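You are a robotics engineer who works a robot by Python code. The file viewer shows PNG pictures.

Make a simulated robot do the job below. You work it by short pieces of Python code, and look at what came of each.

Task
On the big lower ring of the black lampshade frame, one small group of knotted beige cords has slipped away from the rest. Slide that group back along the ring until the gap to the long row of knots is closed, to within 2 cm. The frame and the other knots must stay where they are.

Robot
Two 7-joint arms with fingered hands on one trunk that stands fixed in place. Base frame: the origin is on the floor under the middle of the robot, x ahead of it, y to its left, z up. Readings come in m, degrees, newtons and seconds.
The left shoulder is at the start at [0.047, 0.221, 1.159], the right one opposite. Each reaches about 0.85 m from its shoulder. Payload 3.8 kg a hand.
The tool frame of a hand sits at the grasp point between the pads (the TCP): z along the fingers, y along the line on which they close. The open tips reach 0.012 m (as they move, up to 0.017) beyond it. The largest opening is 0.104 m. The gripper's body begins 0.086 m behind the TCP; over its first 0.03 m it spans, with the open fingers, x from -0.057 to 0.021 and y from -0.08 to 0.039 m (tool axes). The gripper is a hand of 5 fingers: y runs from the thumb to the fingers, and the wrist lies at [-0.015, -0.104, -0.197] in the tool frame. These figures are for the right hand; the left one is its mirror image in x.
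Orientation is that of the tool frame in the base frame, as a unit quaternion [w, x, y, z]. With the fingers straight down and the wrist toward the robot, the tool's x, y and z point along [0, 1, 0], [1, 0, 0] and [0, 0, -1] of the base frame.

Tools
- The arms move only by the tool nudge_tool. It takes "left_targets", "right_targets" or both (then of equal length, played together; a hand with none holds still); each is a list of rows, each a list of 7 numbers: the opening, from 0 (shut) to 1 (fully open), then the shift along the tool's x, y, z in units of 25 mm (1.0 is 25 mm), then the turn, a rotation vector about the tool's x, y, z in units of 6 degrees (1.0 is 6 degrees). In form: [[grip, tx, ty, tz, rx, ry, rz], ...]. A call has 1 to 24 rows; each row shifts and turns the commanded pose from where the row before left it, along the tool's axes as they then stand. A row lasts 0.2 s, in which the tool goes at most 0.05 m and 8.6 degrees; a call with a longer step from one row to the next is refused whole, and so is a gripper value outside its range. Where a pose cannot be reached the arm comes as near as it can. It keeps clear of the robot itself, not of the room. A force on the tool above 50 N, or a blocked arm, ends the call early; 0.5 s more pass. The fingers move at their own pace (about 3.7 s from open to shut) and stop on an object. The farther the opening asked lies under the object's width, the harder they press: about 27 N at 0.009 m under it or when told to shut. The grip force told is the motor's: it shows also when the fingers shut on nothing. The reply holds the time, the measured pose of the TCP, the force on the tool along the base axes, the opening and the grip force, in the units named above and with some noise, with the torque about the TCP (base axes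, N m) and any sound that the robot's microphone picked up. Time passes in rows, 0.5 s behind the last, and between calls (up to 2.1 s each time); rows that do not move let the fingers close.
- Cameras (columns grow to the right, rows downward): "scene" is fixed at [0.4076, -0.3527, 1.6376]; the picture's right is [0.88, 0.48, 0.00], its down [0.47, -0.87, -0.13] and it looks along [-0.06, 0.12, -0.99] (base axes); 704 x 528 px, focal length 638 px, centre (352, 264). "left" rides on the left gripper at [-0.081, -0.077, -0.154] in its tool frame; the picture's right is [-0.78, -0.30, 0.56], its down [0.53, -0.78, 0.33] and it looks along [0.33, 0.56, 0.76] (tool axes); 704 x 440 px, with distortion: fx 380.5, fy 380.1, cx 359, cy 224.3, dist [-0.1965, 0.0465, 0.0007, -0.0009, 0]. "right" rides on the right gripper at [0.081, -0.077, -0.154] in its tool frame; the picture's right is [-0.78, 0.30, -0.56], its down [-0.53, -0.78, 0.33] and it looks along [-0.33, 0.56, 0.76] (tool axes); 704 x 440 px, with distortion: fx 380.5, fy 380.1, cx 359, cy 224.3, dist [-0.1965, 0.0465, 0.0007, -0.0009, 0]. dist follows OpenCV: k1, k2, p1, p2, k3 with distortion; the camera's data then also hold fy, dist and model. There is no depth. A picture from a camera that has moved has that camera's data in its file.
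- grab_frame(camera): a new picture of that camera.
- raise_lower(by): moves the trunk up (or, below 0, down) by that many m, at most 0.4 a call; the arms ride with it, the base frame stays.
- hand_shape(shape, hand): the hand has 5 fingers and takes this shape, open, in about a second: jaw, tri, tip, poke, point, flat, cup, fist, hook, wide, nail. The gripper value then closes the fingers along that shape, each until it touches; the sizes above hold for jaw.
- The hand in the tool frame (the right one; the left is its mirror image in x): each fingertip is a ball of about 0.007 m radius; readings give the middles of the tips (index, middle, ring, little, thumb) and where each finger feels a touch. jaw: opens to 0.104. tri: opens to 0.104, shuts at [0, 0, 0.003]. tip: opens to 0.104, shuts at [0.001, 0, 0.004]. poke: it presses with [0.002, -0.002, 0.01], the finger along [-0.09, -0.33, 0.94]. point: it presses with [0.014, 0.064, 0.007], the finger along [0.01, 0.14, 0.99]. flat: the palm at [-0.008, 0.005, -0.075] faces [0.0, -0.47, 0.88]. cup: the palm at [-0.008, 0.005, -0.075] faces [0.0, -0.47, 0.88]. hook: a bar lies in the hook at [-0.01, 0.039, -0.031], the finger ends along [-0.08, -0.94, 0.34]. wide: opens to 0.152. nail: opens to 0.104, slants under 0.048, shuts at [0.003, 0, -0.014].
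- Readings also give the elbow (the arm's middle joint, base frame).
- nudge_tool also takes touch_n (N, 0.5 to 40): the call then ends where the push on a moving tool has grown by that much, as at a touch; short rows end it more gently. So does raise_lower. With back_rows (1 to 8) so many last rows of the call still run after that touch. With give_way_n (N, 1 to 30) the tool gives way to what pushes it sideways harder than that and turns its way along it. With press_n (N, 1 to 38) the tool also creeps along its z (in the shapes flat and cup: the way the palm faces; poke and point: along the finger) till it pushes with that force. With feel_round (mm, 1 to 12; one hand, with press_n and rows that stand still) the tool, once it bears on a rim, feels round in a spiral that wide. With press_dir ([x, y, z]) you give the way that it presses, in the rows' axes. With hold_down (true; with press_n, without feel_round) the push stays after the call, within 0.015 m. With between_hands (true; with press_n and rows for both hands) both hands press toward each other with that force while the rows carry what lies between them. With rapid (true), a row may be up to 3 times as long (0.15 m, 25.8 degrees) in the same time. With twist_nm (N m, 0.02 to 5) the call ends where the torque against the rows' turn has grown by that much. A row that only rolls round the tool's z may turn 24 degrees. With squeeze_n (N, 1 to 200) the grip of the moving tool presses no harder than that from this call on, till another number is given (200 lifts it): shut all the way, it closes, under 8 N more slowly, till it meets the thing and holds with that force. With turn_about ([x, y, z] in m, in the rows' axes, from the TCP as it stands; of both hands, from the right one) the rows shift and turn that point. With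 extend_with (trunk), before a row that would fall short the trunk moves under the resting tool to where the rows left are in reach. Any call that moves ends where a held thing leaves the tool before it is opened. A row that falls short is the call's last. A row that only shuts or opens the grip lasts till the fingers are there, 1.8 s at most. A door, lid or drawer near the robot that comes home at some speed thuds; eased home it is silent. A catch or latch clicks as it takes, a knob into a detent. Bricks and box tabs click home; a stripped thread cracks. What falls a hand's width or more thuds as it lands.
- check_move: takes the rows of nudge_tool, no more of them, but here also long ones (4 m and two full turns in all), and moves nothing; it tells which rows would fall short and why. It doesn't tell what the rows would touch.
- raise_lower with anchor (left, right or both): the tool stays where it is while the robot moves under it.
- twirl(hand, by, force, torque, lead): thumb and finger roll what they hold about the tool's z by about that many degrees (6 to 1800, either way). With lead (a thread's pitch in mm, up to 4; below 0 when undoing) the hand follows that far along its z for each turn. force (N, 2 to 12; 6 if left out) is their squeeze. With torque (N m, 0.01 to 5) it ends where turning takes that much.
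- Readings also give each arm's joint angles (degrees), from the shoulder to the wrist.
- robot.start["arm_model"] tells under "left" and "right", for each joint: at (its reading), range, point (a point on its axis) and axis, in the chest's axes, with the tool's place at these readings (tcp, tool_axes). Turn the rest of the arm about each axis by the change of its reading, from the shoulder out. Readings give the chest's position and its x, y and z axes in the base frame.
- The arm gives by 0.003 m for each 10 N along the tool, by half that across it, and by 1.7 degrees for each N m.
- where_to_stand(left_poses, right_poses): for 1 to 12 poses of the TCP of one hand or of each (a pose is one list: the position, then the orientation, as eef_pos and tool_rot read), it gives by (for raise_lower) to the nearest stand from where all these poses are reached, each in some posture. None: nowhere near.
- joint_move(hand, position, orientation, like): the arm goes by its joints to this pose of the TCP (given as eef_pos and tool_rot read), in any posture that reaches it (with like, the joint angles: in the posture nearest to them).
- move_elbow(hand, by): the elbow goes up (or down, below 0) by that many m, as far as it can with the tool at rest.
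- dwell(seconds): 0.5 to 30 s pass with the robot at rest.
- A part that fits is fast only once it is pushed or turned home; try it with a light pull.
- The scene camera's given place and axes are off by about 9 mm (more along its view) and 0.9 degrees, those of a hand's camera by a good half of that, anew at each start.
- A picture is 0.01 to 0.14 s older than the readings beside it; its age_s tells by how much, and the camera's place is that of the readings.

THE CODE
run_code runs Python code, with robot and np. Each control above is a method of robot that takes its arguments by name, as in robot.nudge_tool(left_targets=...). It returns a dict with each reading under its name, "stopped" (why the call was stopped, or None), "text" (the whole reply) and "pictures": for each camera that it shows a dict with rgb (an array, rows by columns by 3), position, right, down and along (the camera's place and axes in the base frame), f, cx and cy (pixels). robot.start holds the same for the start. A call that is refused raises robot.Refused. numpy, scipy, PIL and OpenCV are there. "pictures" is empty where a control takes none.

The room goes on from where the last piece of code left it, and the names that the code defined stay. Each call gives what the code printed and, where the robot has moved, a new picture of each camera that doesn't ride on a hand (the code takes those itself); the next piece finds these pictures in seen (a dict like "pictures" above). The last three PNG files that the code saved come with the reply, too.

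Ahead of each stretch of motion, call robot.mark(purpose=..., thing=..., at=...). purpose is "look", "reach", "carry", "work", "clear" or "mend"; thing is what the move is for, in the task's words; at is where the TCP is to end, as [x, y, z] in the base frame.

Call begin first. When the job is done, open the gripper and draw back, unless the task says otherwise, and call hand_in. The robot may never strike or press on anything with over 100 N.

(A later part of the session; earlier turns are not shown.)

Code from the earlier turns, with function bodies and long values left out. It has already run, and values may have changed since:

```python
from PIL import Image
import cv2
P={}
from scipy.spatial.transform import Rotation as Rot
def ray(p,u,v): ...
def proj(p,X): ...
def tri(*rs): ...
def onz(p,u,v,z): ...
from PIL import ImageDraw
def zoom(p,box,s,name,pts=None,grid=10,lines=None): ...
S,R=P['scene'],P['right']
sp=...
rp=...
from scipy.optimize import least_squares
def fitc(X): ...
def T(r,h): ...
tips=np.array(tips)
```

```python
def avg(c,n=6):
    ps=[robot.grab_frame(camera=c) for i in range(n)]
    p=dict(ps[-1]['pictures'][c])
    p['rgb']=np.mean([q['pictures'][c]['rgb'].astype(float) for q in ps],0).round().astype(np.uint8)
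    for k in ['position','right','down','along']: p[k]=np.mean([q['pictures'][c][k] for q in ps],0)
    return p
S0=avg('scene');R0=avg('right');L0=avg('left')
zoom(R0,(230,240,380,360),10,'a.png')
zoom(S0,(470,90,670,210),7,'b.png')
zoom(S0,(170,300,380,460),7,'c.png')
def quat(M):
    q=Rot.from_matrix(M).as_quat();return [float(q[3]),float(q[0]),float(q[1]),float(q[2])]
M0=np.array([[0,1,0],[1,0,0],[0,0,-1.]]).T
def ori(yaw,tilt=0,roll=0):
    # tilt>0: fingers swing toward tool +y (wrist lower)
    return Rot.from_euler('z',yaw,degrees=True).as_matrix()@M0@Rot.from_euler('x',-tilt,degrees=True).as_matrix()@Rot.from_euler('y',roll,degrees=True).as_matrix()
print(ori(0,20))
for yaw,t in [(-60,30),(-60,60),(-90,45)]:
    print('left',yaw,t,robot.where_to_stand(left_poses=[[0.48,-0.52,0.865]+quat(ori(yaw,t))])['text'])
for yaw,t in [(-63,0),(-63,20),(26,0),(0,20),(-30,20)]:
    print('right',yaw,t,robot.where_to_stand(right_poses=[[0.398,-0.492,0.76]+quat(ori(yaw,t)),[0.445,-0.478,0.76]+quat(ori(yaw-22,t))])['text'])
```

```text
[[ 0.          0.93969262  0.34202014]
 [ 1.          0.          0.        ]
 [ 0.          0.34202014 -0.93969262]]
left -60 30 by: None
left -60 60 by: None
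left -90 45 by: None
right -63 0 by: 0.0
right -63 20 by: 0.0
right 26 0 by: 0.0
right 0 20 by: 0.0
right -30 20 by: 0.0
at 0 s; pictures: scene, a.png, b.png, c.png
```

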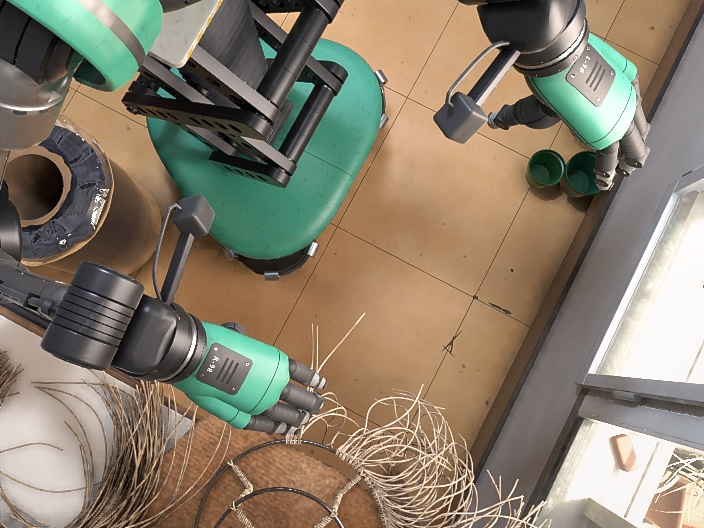

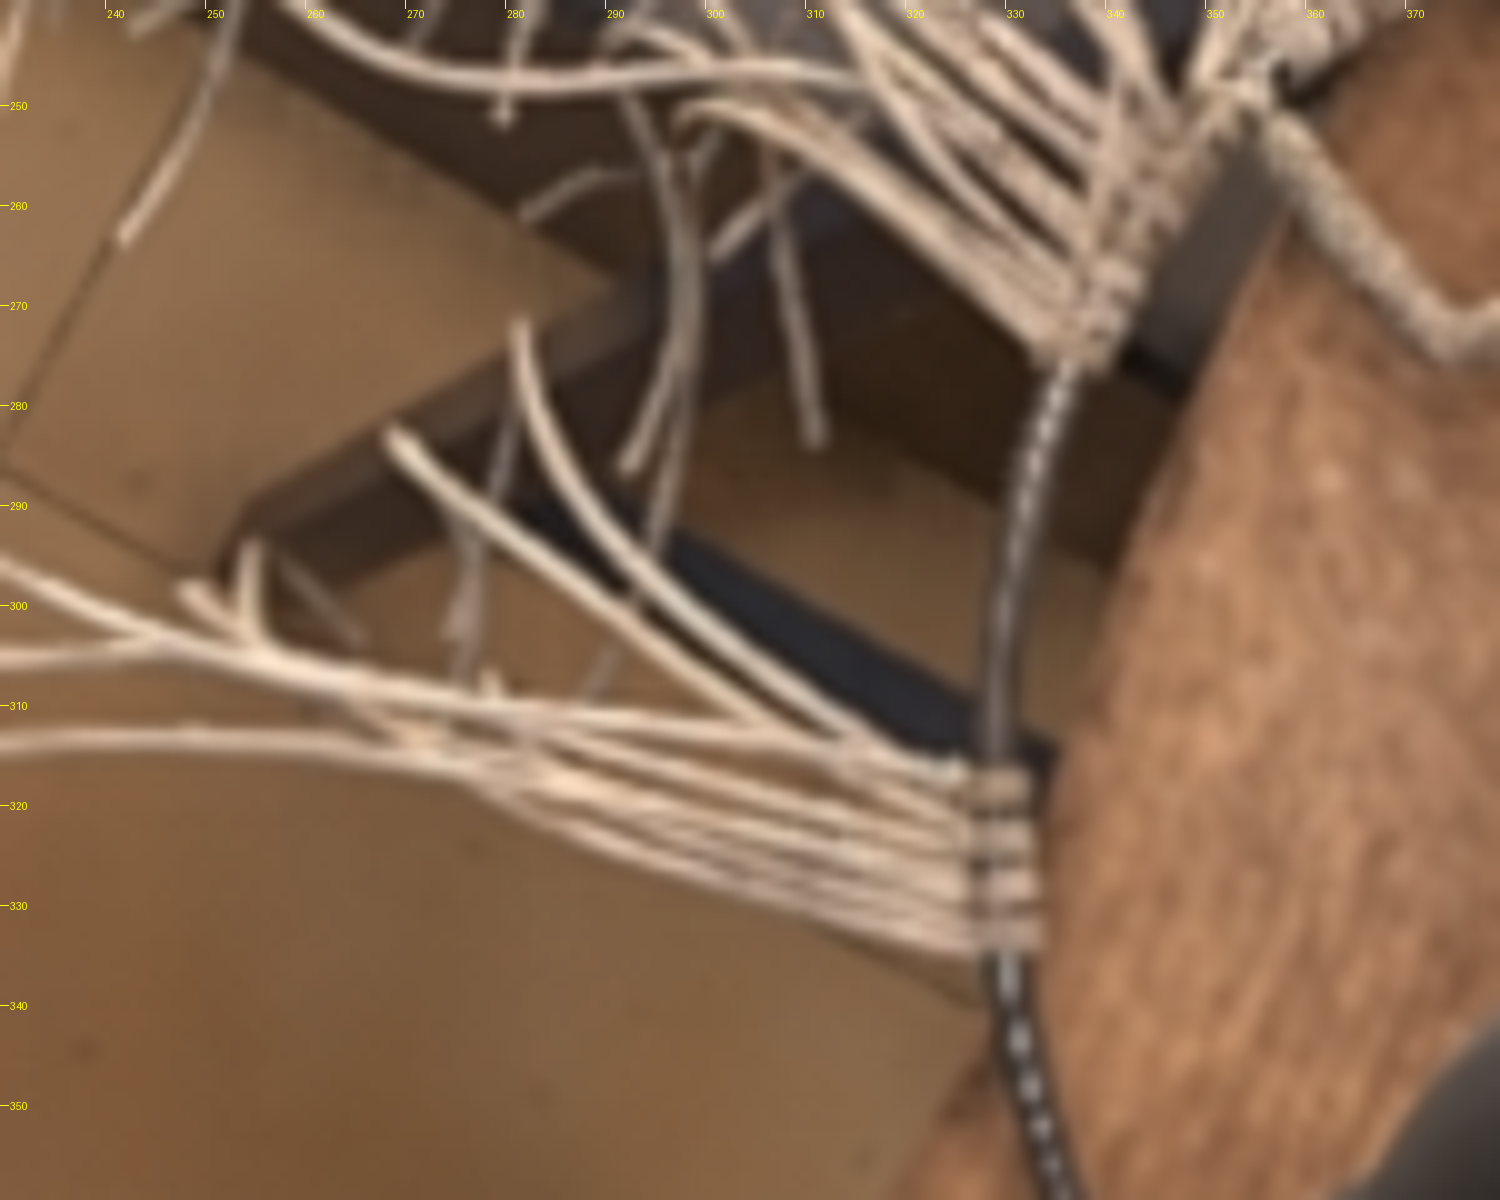

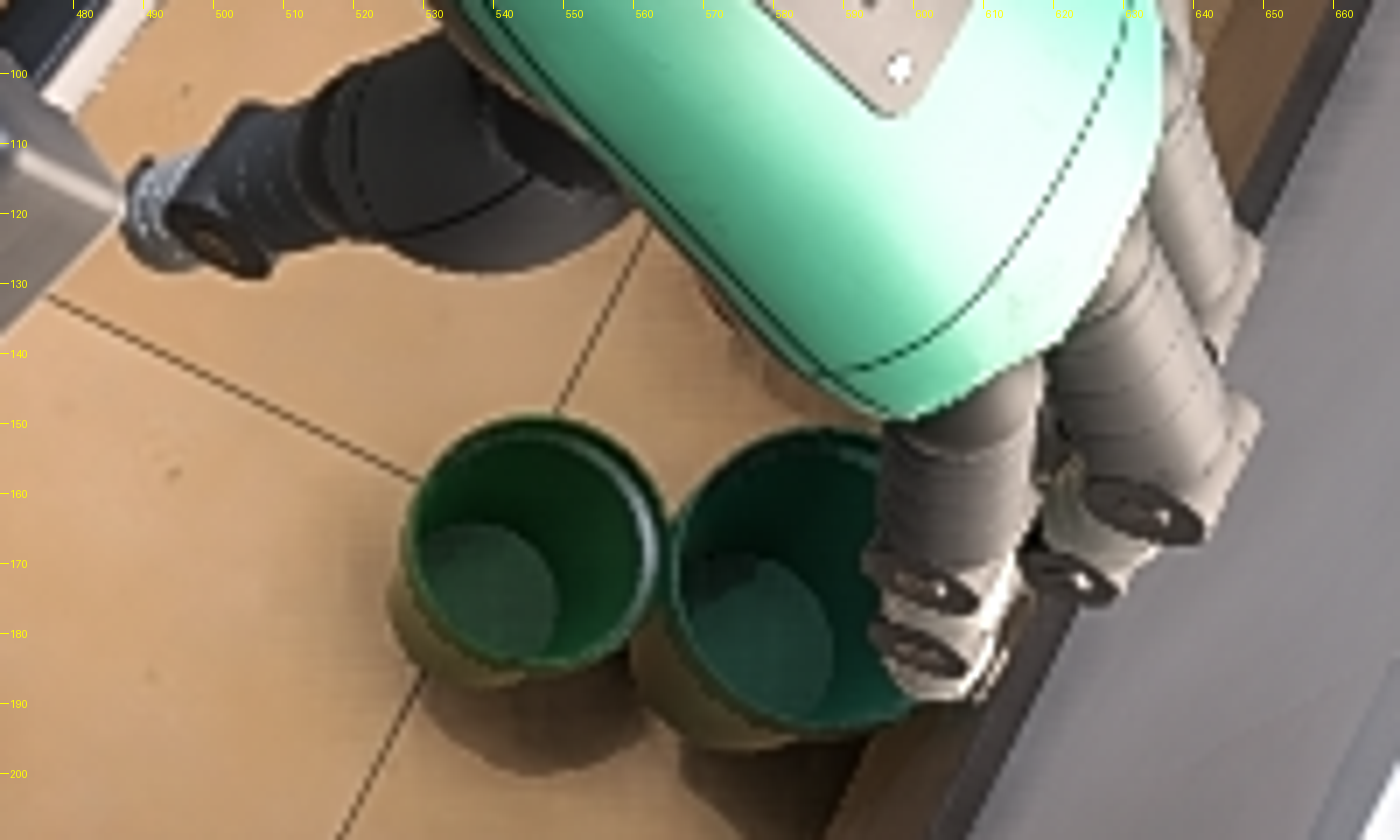

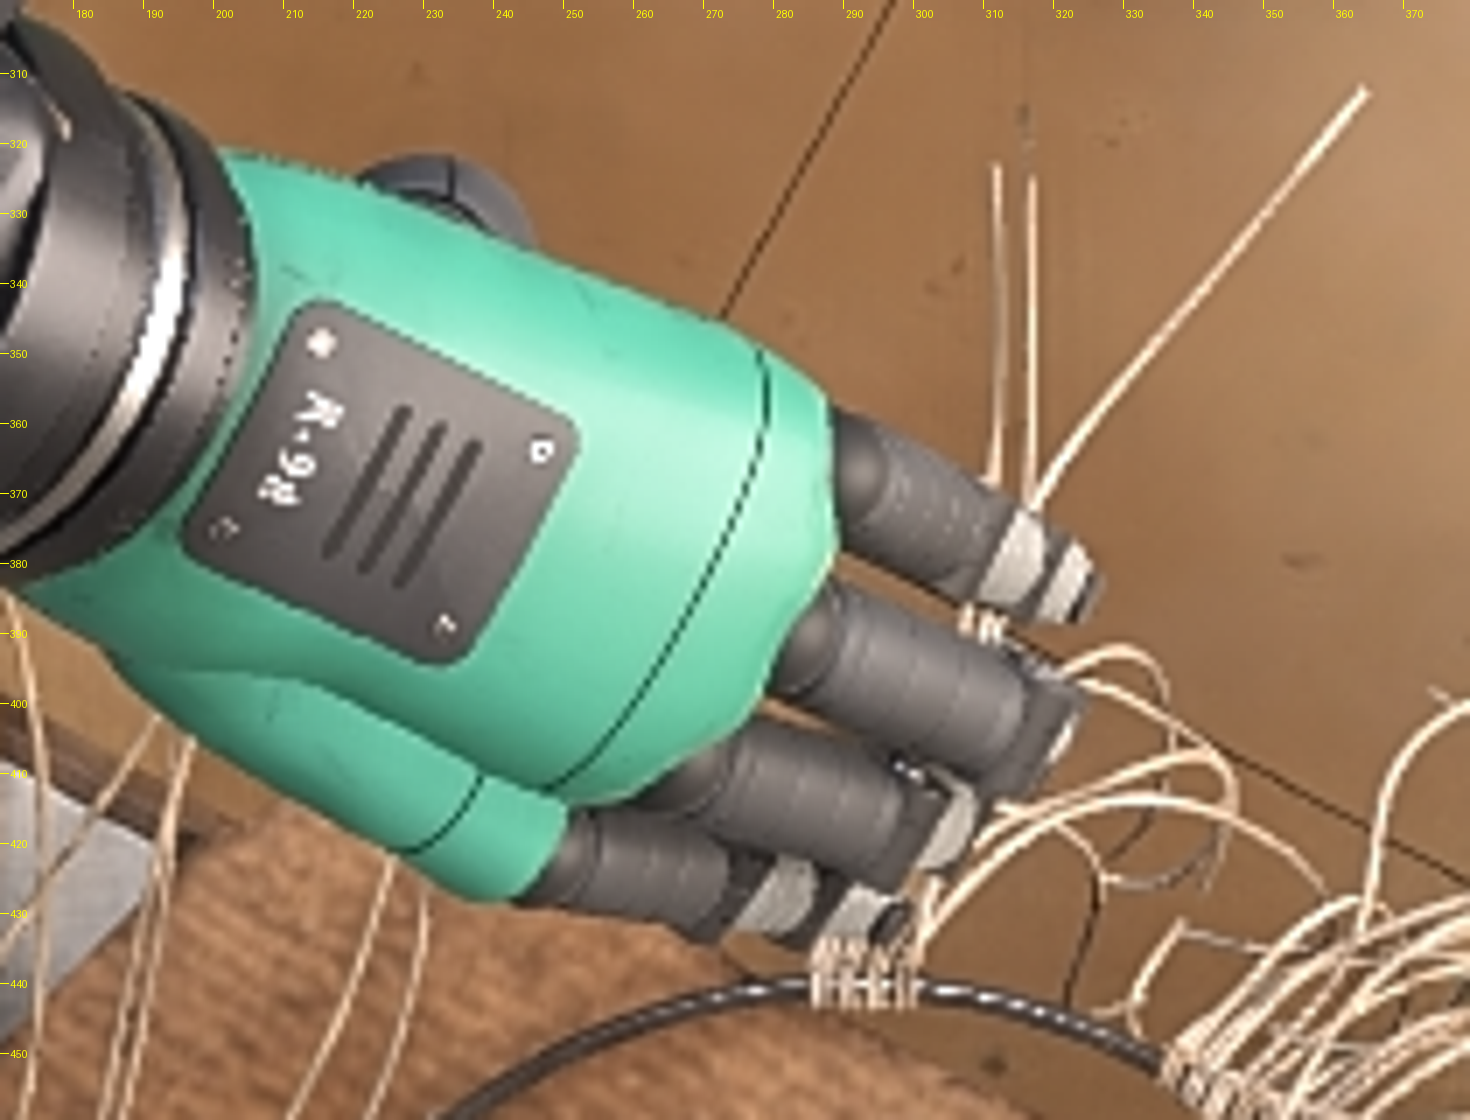

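```python
def adj(p,e):
    # e: 3 shifts + 3 turns in the camera's own axes
    A=np.c_[p['right'],p['down'],p['along']]
    U,_,Vt=np.linalg.svd(A);A=U@Vt
    q=dict(p);q['position']=p['position']+A@e[:3]
    B=A@Rot.from_rotvec(e[3:]).as_matrix()
    q['right'],q['down'],q['along']=B.T
    return q
def ringpts(c,r,a):
    a=np.radians(np.atleast_1d(a));return np.c_[c[0]+r*np.cos(a),c[1]+r*np.sin(a),np.full(len(a),c[2])]
def ringres(p,px,c,r):
    out=[]
    for q in px:
        X=onz(p,q[0],q[1],c[2]); dist=np.linalg.norm(X-p['position'])
        out.append((np.linalg.norm(X[:2]-c[:2])-r)/dist*p['f'])
    return np.array(out)
corr=[{'S':(285.5,441),'R':(330,334.5)},{'S':(300.5,441),'R':(329.2,316.3)},{'S':(336,452),'R':(336.3,276)},{'S':(361,473),'R':(354,249)},{'S':(333,514),'R':(434,253)},{'S':(364.5,312.5),'R':(155,251.5),'L':(698,332)},
 {'S':(475,296.5),'R':(110,213.5),'L':(539.5,320),'z':0},{'S':(450,345.5),'R':(150.5,240),'L':(583,296),'z':0},{'S':(511.5,270),'R':(90,179.3),'L':(500,321),'z':0}]
fix={'S':[(4,(495,120),1.5),(5,(320,382),2.5),(8,(293,431),2.5),(0,(606,183),4)],'R':[(5,(375,202.5),2.5),(6,(400,217),2.5),(9,(313,414),3)]}
def res(x):
    C={'S':adj(S0,x[0:6]),'R':adj(R0,x[6:12]),'L':adj(L0,x[12:18])};c=x[18:21];r=x[21]
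    o=[x[0:3]/np.array([.006,.006,.01]),x[3:6]/.010,x[6:9]/.0035,x[9:12]/.006,x[12:15]/.0035,x[15:18]/.006]
    for k in corr:
        cs=[n for n in k if n!='z'];X,_=tri(*[ray(C[n],*k[n]) for n in cs])
        if 'z' in k:o.append([(X[2]-k['z'])/.008])
        for n in cs:o.append((proj(C[n],X)[0]-k[n])/.8)
    for n in fix:
        for i,q,s in fix[n]:o.append((proj(C[n],tips[i])[0]-q)/s)
    o.append(ringres(C['S'],sp,c,r));o.append(ringres(C['R'],rp,c,r))
    return np.concatenate(o)
sol=least_squares(res,np.r_[np.zeros(18),.453,-.604,.755,.126],x_scale=.01)
x=sol.x;print(x.round(4),sol.cost);print(np.sqrt(np.diag(np.linalg.inv(sol.jac.T@sol.jac)))[18:])
Sa,Ra=adj(S0,x[:6]),adj(R0,x[6:12]);c=x[18:21];rr=x[21]
def pol(X):return round(float(np.degrees(np.arctan2(X[1]-c[1],X[0]-c[0]))),1),round(float(np.linalg.norm(X[:2]-c[:2])),4)
for k in corr:
    X,e=tri(ray(Sa,*k['S']),ray(Ra,*k['R']));print(X.round(4),np.round(e,4),pol(X))
print('strut2',pol(onz(Sa,230,463,c[2])),pol(onz(Sa,250,488,c[2])),pol(onz(Sa,233,507,.865)))
for q in [(273,436),(290,447),(320,463),(355,483)]:print('edge',onz(Sa,*q,c[2]-.004).round(4))
for q in [(324,350),(335,318),(345,283),(356,262)]:print('edgeR',onz(Ra,*q,c[2]-.004).round(4))
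```

```text
[ 7.400e-03 -6.500e-03  1.500e-03  3.600e-03  2.600e-03  1.490e-02
 -3.000e-04  1.200e-03  1.600e-03  3.300e-03 -3.000e-03  4.700e-03
 -6.000e-04  2.700e-03  2.100e-03 -1.900e-03 -3.600e-03  3.300e-03
  4.500e-01 -5.938e-01  7.632e-01  1.251e-01] 12.740958582876283
[0.00216901 0.00283008 0.00385378 0.00119996]
[ 0.3867 -0.4875  0.7607] [0.0001 0.0001] (120.8, 0.1237)
[ 0.4044 -0.4781  0.7623] [0. 0.] (111.5, 0.1244)
[ 0.453  -0.4692  0.7605] [0.0002 0.0002] (88.6, 0.1247)
[ 0.4947 -0.4768  0.7647] [0.0001 0.0001] (69.1, 0.1253)
[ 0.4773 -0.5161  0.8691] [0.0002 0.0002] (70.7, 0.0823)
[ 0.4    -0.2811  0.6697] [0.0005 0.0005] (99.1, 0.3167)
[ 0.6256 -0.07    0.0011] [0.001 0.001] (71.5, 0.5525)
[ 0.625  -0.209  -0.0074] [0.0012 0.0012] (65.5, 0.4227)
[0.6782 0.0355 0.0049] [0.0002 0.0002] (70.1, 0.6694)
strut2 (157.5, 0.1244) (157.2, 0.0825) (159.4, 0.0844)
edge [ 0.3687 -0.4899  0.7592]
edge [ 0.3957 -0.4919  0.7592]
edge [ 0.4409 -0.4916  0.7592]
edge [ 0.4941 -0.4927  0.7592]
edgeR [ 0.3686 -0.4877  0.7592]
edgeR [ 0.4072 -0.4869  0.7592]
edgeR [ 0.4516 -0.4836  0.7592]
edgeR [ 0.484  -0.4877  0.7592]
at 0 s; pictures: none, as the robot has not moved
```

```python
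def rows_to(p0,Ma,poses,g):
    rows=[];p=np.array(p0,float);M=Ma.copy()
    for i,(q,N) in enumerate(poses):
        gi=g[i] if hasattr(g,'__len__') else g
        rows.append([float(gi)]+list(map(float,M.T@(q-p)/.025))+list(map(float,np.degrees(Rot.from_matrix(M.T@N).as_rotvec())/6)))
        p,M=q,N
    return rows
def line(p0,Ma,p1,Mb,n,ease=True):
    rv=Rot.from_matrix(Ma.T@Mb).as_rotvec();o=[]
    for i in range(1,n+1):
        s=i/n
        if ease:s=.5*s+.5*(3*s*s-2*s**3)
        o.append((p0+(p1-p0)*s,Ma@Rot.from_rotvec(rv*s).as_matrix()))
    return o
def framepts(c):
    o=[ringpts([c[0],c[1],c[2]+.107],.083,np.arange(0,360,3))]
    for a in [70,158]:
        for z in np.linspace(0,.107,20):o.append(ringpts([c[0],c[1],c[2]+z],.083,a))
        for r in np.linspace(.083,.125,8):o.append(ringpts(c,r,a))
    return np.vstack(o)
def boxd(X,p,M,lo,hi):
    Y=(X-p)@M;d=np.linalg.norm(np.maximum(np.maximum(np.array(lo)-Y,Y-np.array(hi)),0),axis=1);return round(d.min(),3),X[d.argmin()].round(3)
F=framepts(c);tipt=np.array([.0026,.0003,.0034])
p0,Ms=T(robot.start,'right')
for o in [(0,25,-15),(0,25,-20),(-10,25,-15),(-20,25,-12),(-30,25,-5),(-45,25,0)]:
    M=ori(*o)
    print(o,'finger',(M@[-.09,-.33,.94]).round(2),'cam',(M@[.081,-.077,-.154]).round(3),'wrist',(M@[-.015,-.104,-.197]).round(3))
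    ps=[]
    for a in [128,115,100]:
        p=ringpts(c,rr+.0095,a)[0]+[0,0,.002]-M@tipt;ps.append((p,M))
        print('   ',a,boxd(F,p,M,[-.058,-.055,-.129],[.023,.041,-.02]))
    print('   ',robot.check_move(right_targets=rows_to(p0,Ms,ps,1))['text'])
```

```text
(0, 25, -15) finger [ 0.07 -0.33 -0.94] cam [-0.124  0.118  0.083] wrist [-0.176  0.036  0.132]
    128 (np.float64(0.023), array([ 0.373, -0.563,  0.808]))
    115 (np.float64(0.019), array([ 0.401, -0.527,  0.87 ]))
    100 (np.float64(0.015), array([ 0.429, -0.514,  0.87 ]))
    every row is in reach
right fingertips at the last pose, as now bent (base frame): [[0.48, -0.459, 0.79], [0.479, -0.475, 0.794], [0.476, -0.491, 0.801], [0.464, -0.5, 0.821], [0.372, -0.464, 0.743]]
(0, 25, -20) finger [ 0.06 -0.41 -0.91] cam [-0.119  0.129  0.074] wrist [-0.175  0.053  0.128]
    128 (np.float64(0.026), array([ 0.373, -0.563,  0.814]))
    115 (np.float64(0.024), array([ 0.405, -0.524,  0.87 ]))
    100 (np.float64(0.021), array([ 0.433, -0.513,  0.87 ]))
    every row is in reach
right fingertips at the last pose, as now bent (base frame): [[0.48, -0.459, 0.79], [0.479, -0.475, 0.795], [0.475, -0.49, 0.803], [0.463, -0.497, 0.823], [0.372, -0.464, 0.743]]
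(-10, 25, -15) finger [ 0.02 -0.34 -0.94] cam [-0.101  0.138  0.083] wrist [-0.167  0.067  0.132]
    128 (np.float64(0.02), array([ 0.373, -0.563,  0.814]))
    115 (np.float64(0.023), array([ 0.401, -0.527,  0.87 ]))
    100 (np.float64(0.018), array([ 0.424, -0.515,  0.87 ]))
    every row is in reach
right fingertips at the last pose, as now bent (base frame): [[0.479, -0.468, 0.79], [0.476, -0.484, 0.794], [0.47, -0.499, 0.801], [0.457, -0.506, 0.821], [0.373, -0.455, 0.743]]
(-20, 25, -12) finger [-0.02 -0.29 -0.96] cam [-0.081  0.148  0.089] wrist [-0.157  0.085  0.134]
    128 (np.float64(0.017), array([ 0.373, -0.563,  0.814]))
    115 (np.float64(0.026), array([ 0.394, -0.532,  0.87 ]))
    100 (np.float64(0.019), array([ 0.416, -0.518,  0.87 ]))
    every row is in reach
right fingertips at the last pose, as now bent (base frame): [[0.478, -0.477, 0.79], [0.472, -0.493, 0.793], [0.463, -0.506, 0.8], [0.449, -0.513, 0.819], [0.375, -0.445, 0.743]]
(-30, 25, -5) finger [-0.   -0.2  -0.98] cam [-0.067  0.147  0.1  ] wrist [-0.153  0.091  0.135]
    128 (np.float64(0.018), array([ 0.373, -0.563,  0.808]))
    115 (np.float64(0.031), array([ 0.373, -0.563,  0.808]))
    100 (np.float64(0.019), array([ 0.409, -0.522,  0.87 ]))
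    every row is in reach
right fingertips at the last pose, as now bent (base frame): [[0.474, -0.485, 0.791], [0.466, -0.5, 0.792], [0.456, -0.514, 0.797], [0.44, -0.52, 0.814], [0.379, -0.437, 0.743]]
(-45, 25, 0) finger [ 0.01 -0.13 -0.99] cam [-0.038  0.153  0.107] wrist [-0.136  0.115  0.135]
    128 (np.float64(0.03), array([ 0.373, -0.563,  0.803]))
    115 (np.float64(0.029), array([ 0.373, -0.563,  0.803]))
    100 (np.float64(0.029), array([ 0.401, -0.527,  0.87 ]))
    every row is in reach
right fingertips at the last pose, as now bent (base frame): [[0.466, -0.496, 0.791], [0.455, -0.509, 0.79], [0.442, -0.52, 0.794], [0.424, -0.524, 0.81], [0.387, -0.425, 0.742]]
at 0 s; pictures: scene
```

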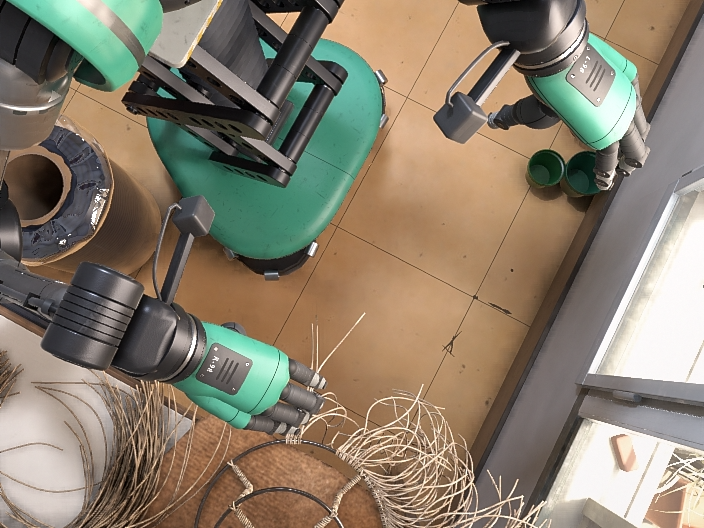

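```python
Mw=ori(-10,25,-15)
pstart=ringpts(c,rr+.0095,128)[0]+[0,0,.003]-Mw@tipt
robot.mark(purpose='reach',thing='small group of knotted beige cords',at=[float(v) for v in pstart])
r=robot.hand_shape(shape='poke',hand='right');print(r['text'])
ft=np.array(r['right_fingertips']);print((ft@Mw.T).round(4))
R1=avg('right',3);S1=avg('scene',3);r1=r
p,M=T(r,'right');tp=p+ft@M.T
zoom(R1,(0,0,704,440),2,'a.png',pts=proj(adj(R1,x[6:12]),tp),grid=50)
```

```text
time_s: 1.6
left_eef_pos: [0.49, -0.0864, 1.0603]
left_tool_rot: [0.001, 0.708, 0.706, 0.0]
left_contact_force: [-0.4, 0.6, 0.1]
left_ft_torque: [0.0, -0.01, 0.01]
left_grip_width: 0.1034
left_grip_force: 0.1
left_shape: jaw
left_fingertips: [[-0.0056, 0.0579, 0.0029], [0.011, 0.0589, 0.0033], [0.0282, 0.0597, -0.0002], [0.0433, 0.0566, -0.0189], [-0.0008, -0.0591, 0.0022]]
left_joint angles: [105.0, 11.4, -81.7, 96.6, -118.4, 94.9, -98.2]
left_elbow: [0.3358, 0.2534, 1.2]
right_eef_pos: [0.3375, -0.3912, 0.9789]
right_tool_rot: [0.0, 0.707, 0.707, 0.0]
right_contact_force: [0.0, 0.4, -0.7]
right_ft_torque: [-0.02, 0.01, -0.04]
right_grip_width: 0.0
right_grip_force: 0.1
right_shape: poke
right_fingertips: [[0.0021, 0.0067, 0.005], [-0.0098, -0.0036, -0.0457], [-0.0257, -0.0066, -0.05], [-0.0381, -0.0095, -0.0556], [0.0113, 0.0014, -0.0391]]
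right_joint angles: [-15.6, 41.1, 50.3, 141.2, 61.8, -96.1, 8.6]
right_elbow: [-0.0175, -0.4283, 0.9626]
trunk travel left (down, up): [-0.236, 0.22]
chest position: [0.0067, 0.0005, 1.164]
chest axes: [[0.9918, 0.0, -0.1277], [0.0, 1.0, 0.0001], [0.1277, -0.0001, 0.9918]]
[[ 0.0083 -0.0007 -0.002 ]
 [-0.0222  0.0063  0.0408]
 [-0.0308 -0.0066  0.047 ]
 [-0.0388 -0.0159  0.0536]
 [-0.0096  0.0231  0.0322]]
at 2 s; pictures: scene, a.png
```

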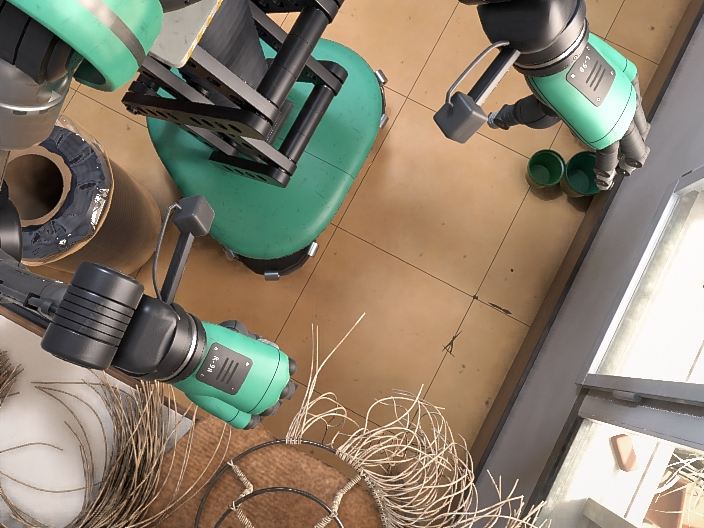

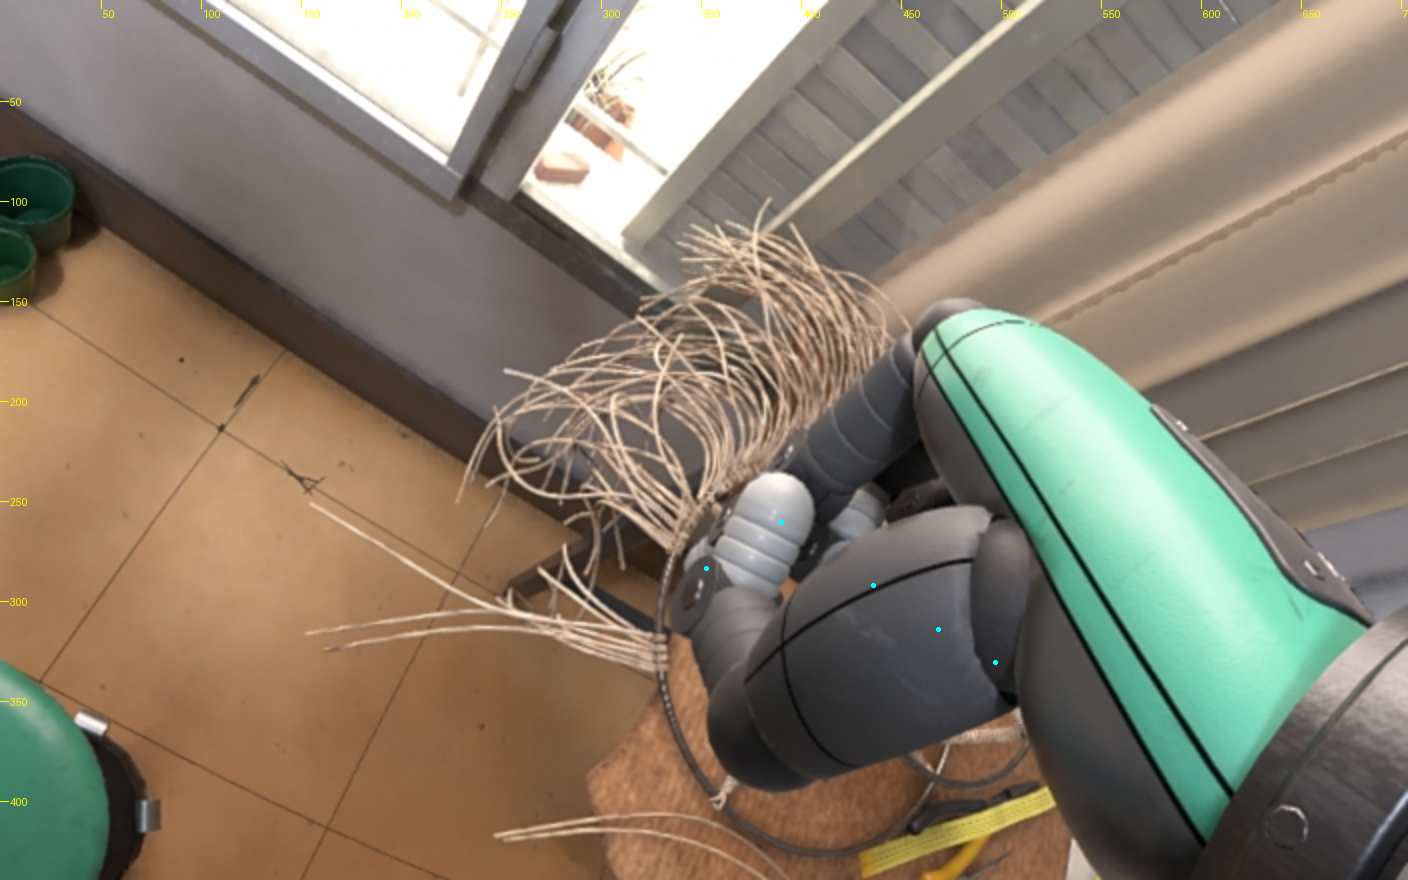

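```python
tipt=ft[0].copy()
def show(r):
    p,M=T(r,'right');t=p+M@np.array(r['right_fingertips'][0])
    print('stopped',r['stopped'],'tip',t.round(4),pol(t))
    print('\n'.join(l for l in r['text'].split('\n') if not l.startswith('left_')))
hover=ringpts(c,rr+.016,130)[0]+[0,0,.035]-Mw@tipt
p,M=T(r,'right')
rows=rows_to(p,M,line(p,M,hover,Mw,11),1)
print(robot.check_move(right_targets=rows)['text'])
r=robot.nudge_tool(right_targets=rows);show(r);print(hover,quat(Mw))
R2=avg('right',4);S2=avg('scene',4);r2=r
p,M=T(r,'right');tp=p+np.array(r['right_fingertips'])@M.T
pts=np.vstack([tp[:1],ringpts(c,rr,np.arange(60,170,5))])
zoom(R2,(0,0,704,440),2,'a.png',pts=proj(adj(R2,x[6:12]),pts),grid=50)
zoom(S2,(200,370,400,510),7,'b.png',pts=proj(Sa,pts))
```

```text
every row is in reach
right fingertips at the last pose, as now bent (base frame): [[0.36, -0.487, 0.799], [0.329, -0.479, 0.841], [0.32, -0.492, 0.848], [0.313, -0.502, 0.855], [0.341, -0.463, 0.833]]
stopped None tip [ 0.3527 -0.4836  0.7974] (131.5, 0.147)
time_s: 4.3
right_eef_pos: [0.3514, -0.4852, 0.8007]
right_tool_rot: [0.247, 0.758, 0.602, 0.04]
right_contact_force: [0.9, -0.6, -0.6]
right_ft_torque: [-0.02, -0.05, 0.01]
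right_grip_width: 0.0
right_grip_force: 0.1
right_shape: poke
right_fingertips: [[0.0026, -0.0005, 0.0028], [-0.0089, -0.0042, -0.0471], [-0.0245, -0.0066, -0.0552], [-0.0371, -0.0075, -0.0618], [0.0058, -0.0022, -0.0407]]
right_joint angles: [-34.1, 11.7, 35.4, 127.1, 24.0, -31.3, -8.0]
right_elbow: [-0.1253, -0.2959, 0.9331]
right joints allow a turn about the tool's z of: [20.0, -320.0]
trunk travel left (down, up): [-0.236, 0.22]
chest position: [0.0068, 0.0006, 1.1637]
chest axes: [[0.9918, 0.0, -0.128], [0.0, 1.0, 0.0], [0.128, 0.0, 0.9918]]
[ 0.35099047 -0.48502105  0.80024604] [0.24629574074443386, 0.7596472791722334, 0.6005406399895176, 0.04031574206627103]
at 4 s; pictures: scene, a.png, b.png
```

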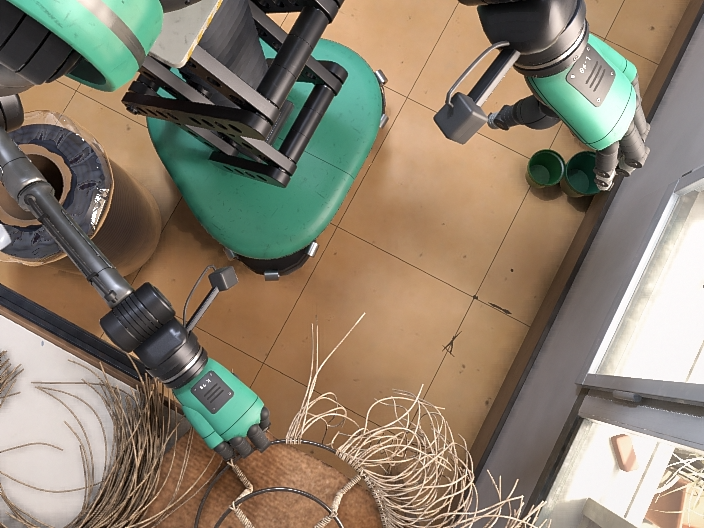

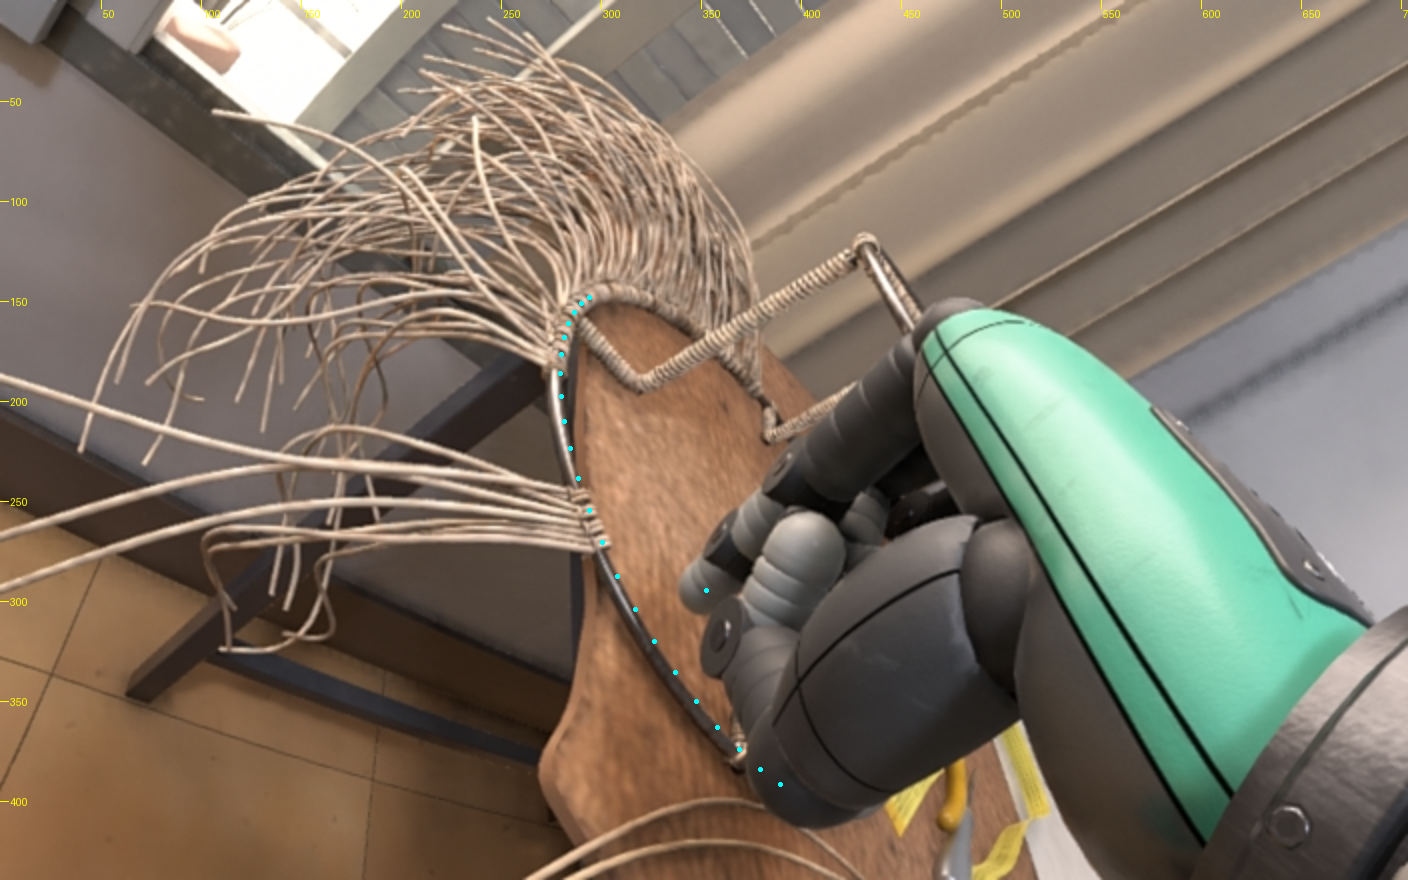

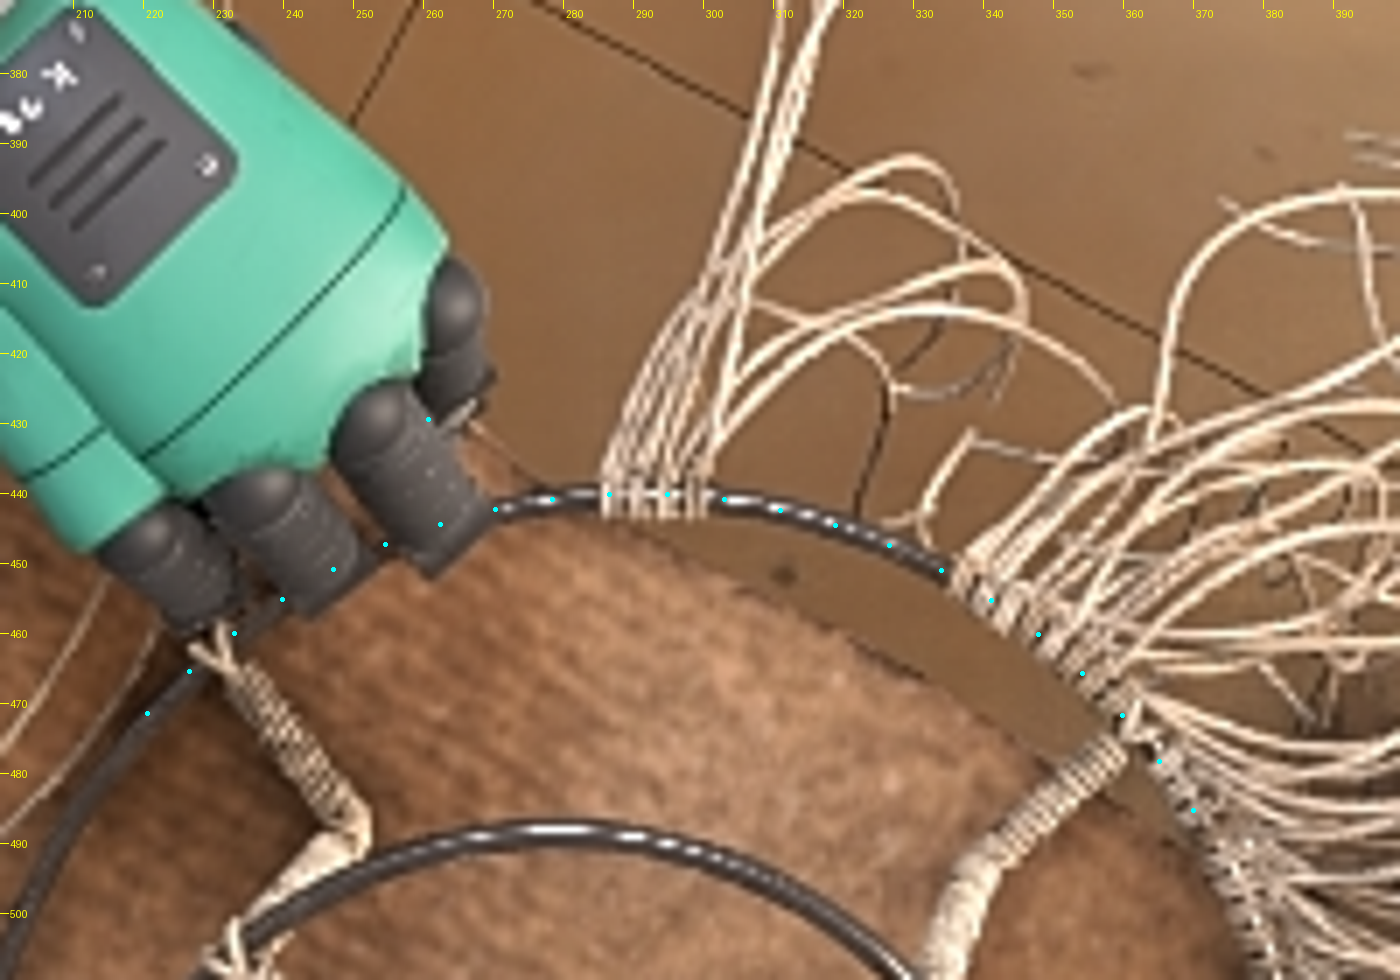

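```python
zoom(R2,(250,215,390,325),10,'a.png')
zoom(R2,(250,100,460,240),7,'b.png')
zoom(R2,(255,290,395,410),9,'c.png')
```

```text
at 4 s; pictures: a.png, b.png, c.png
```

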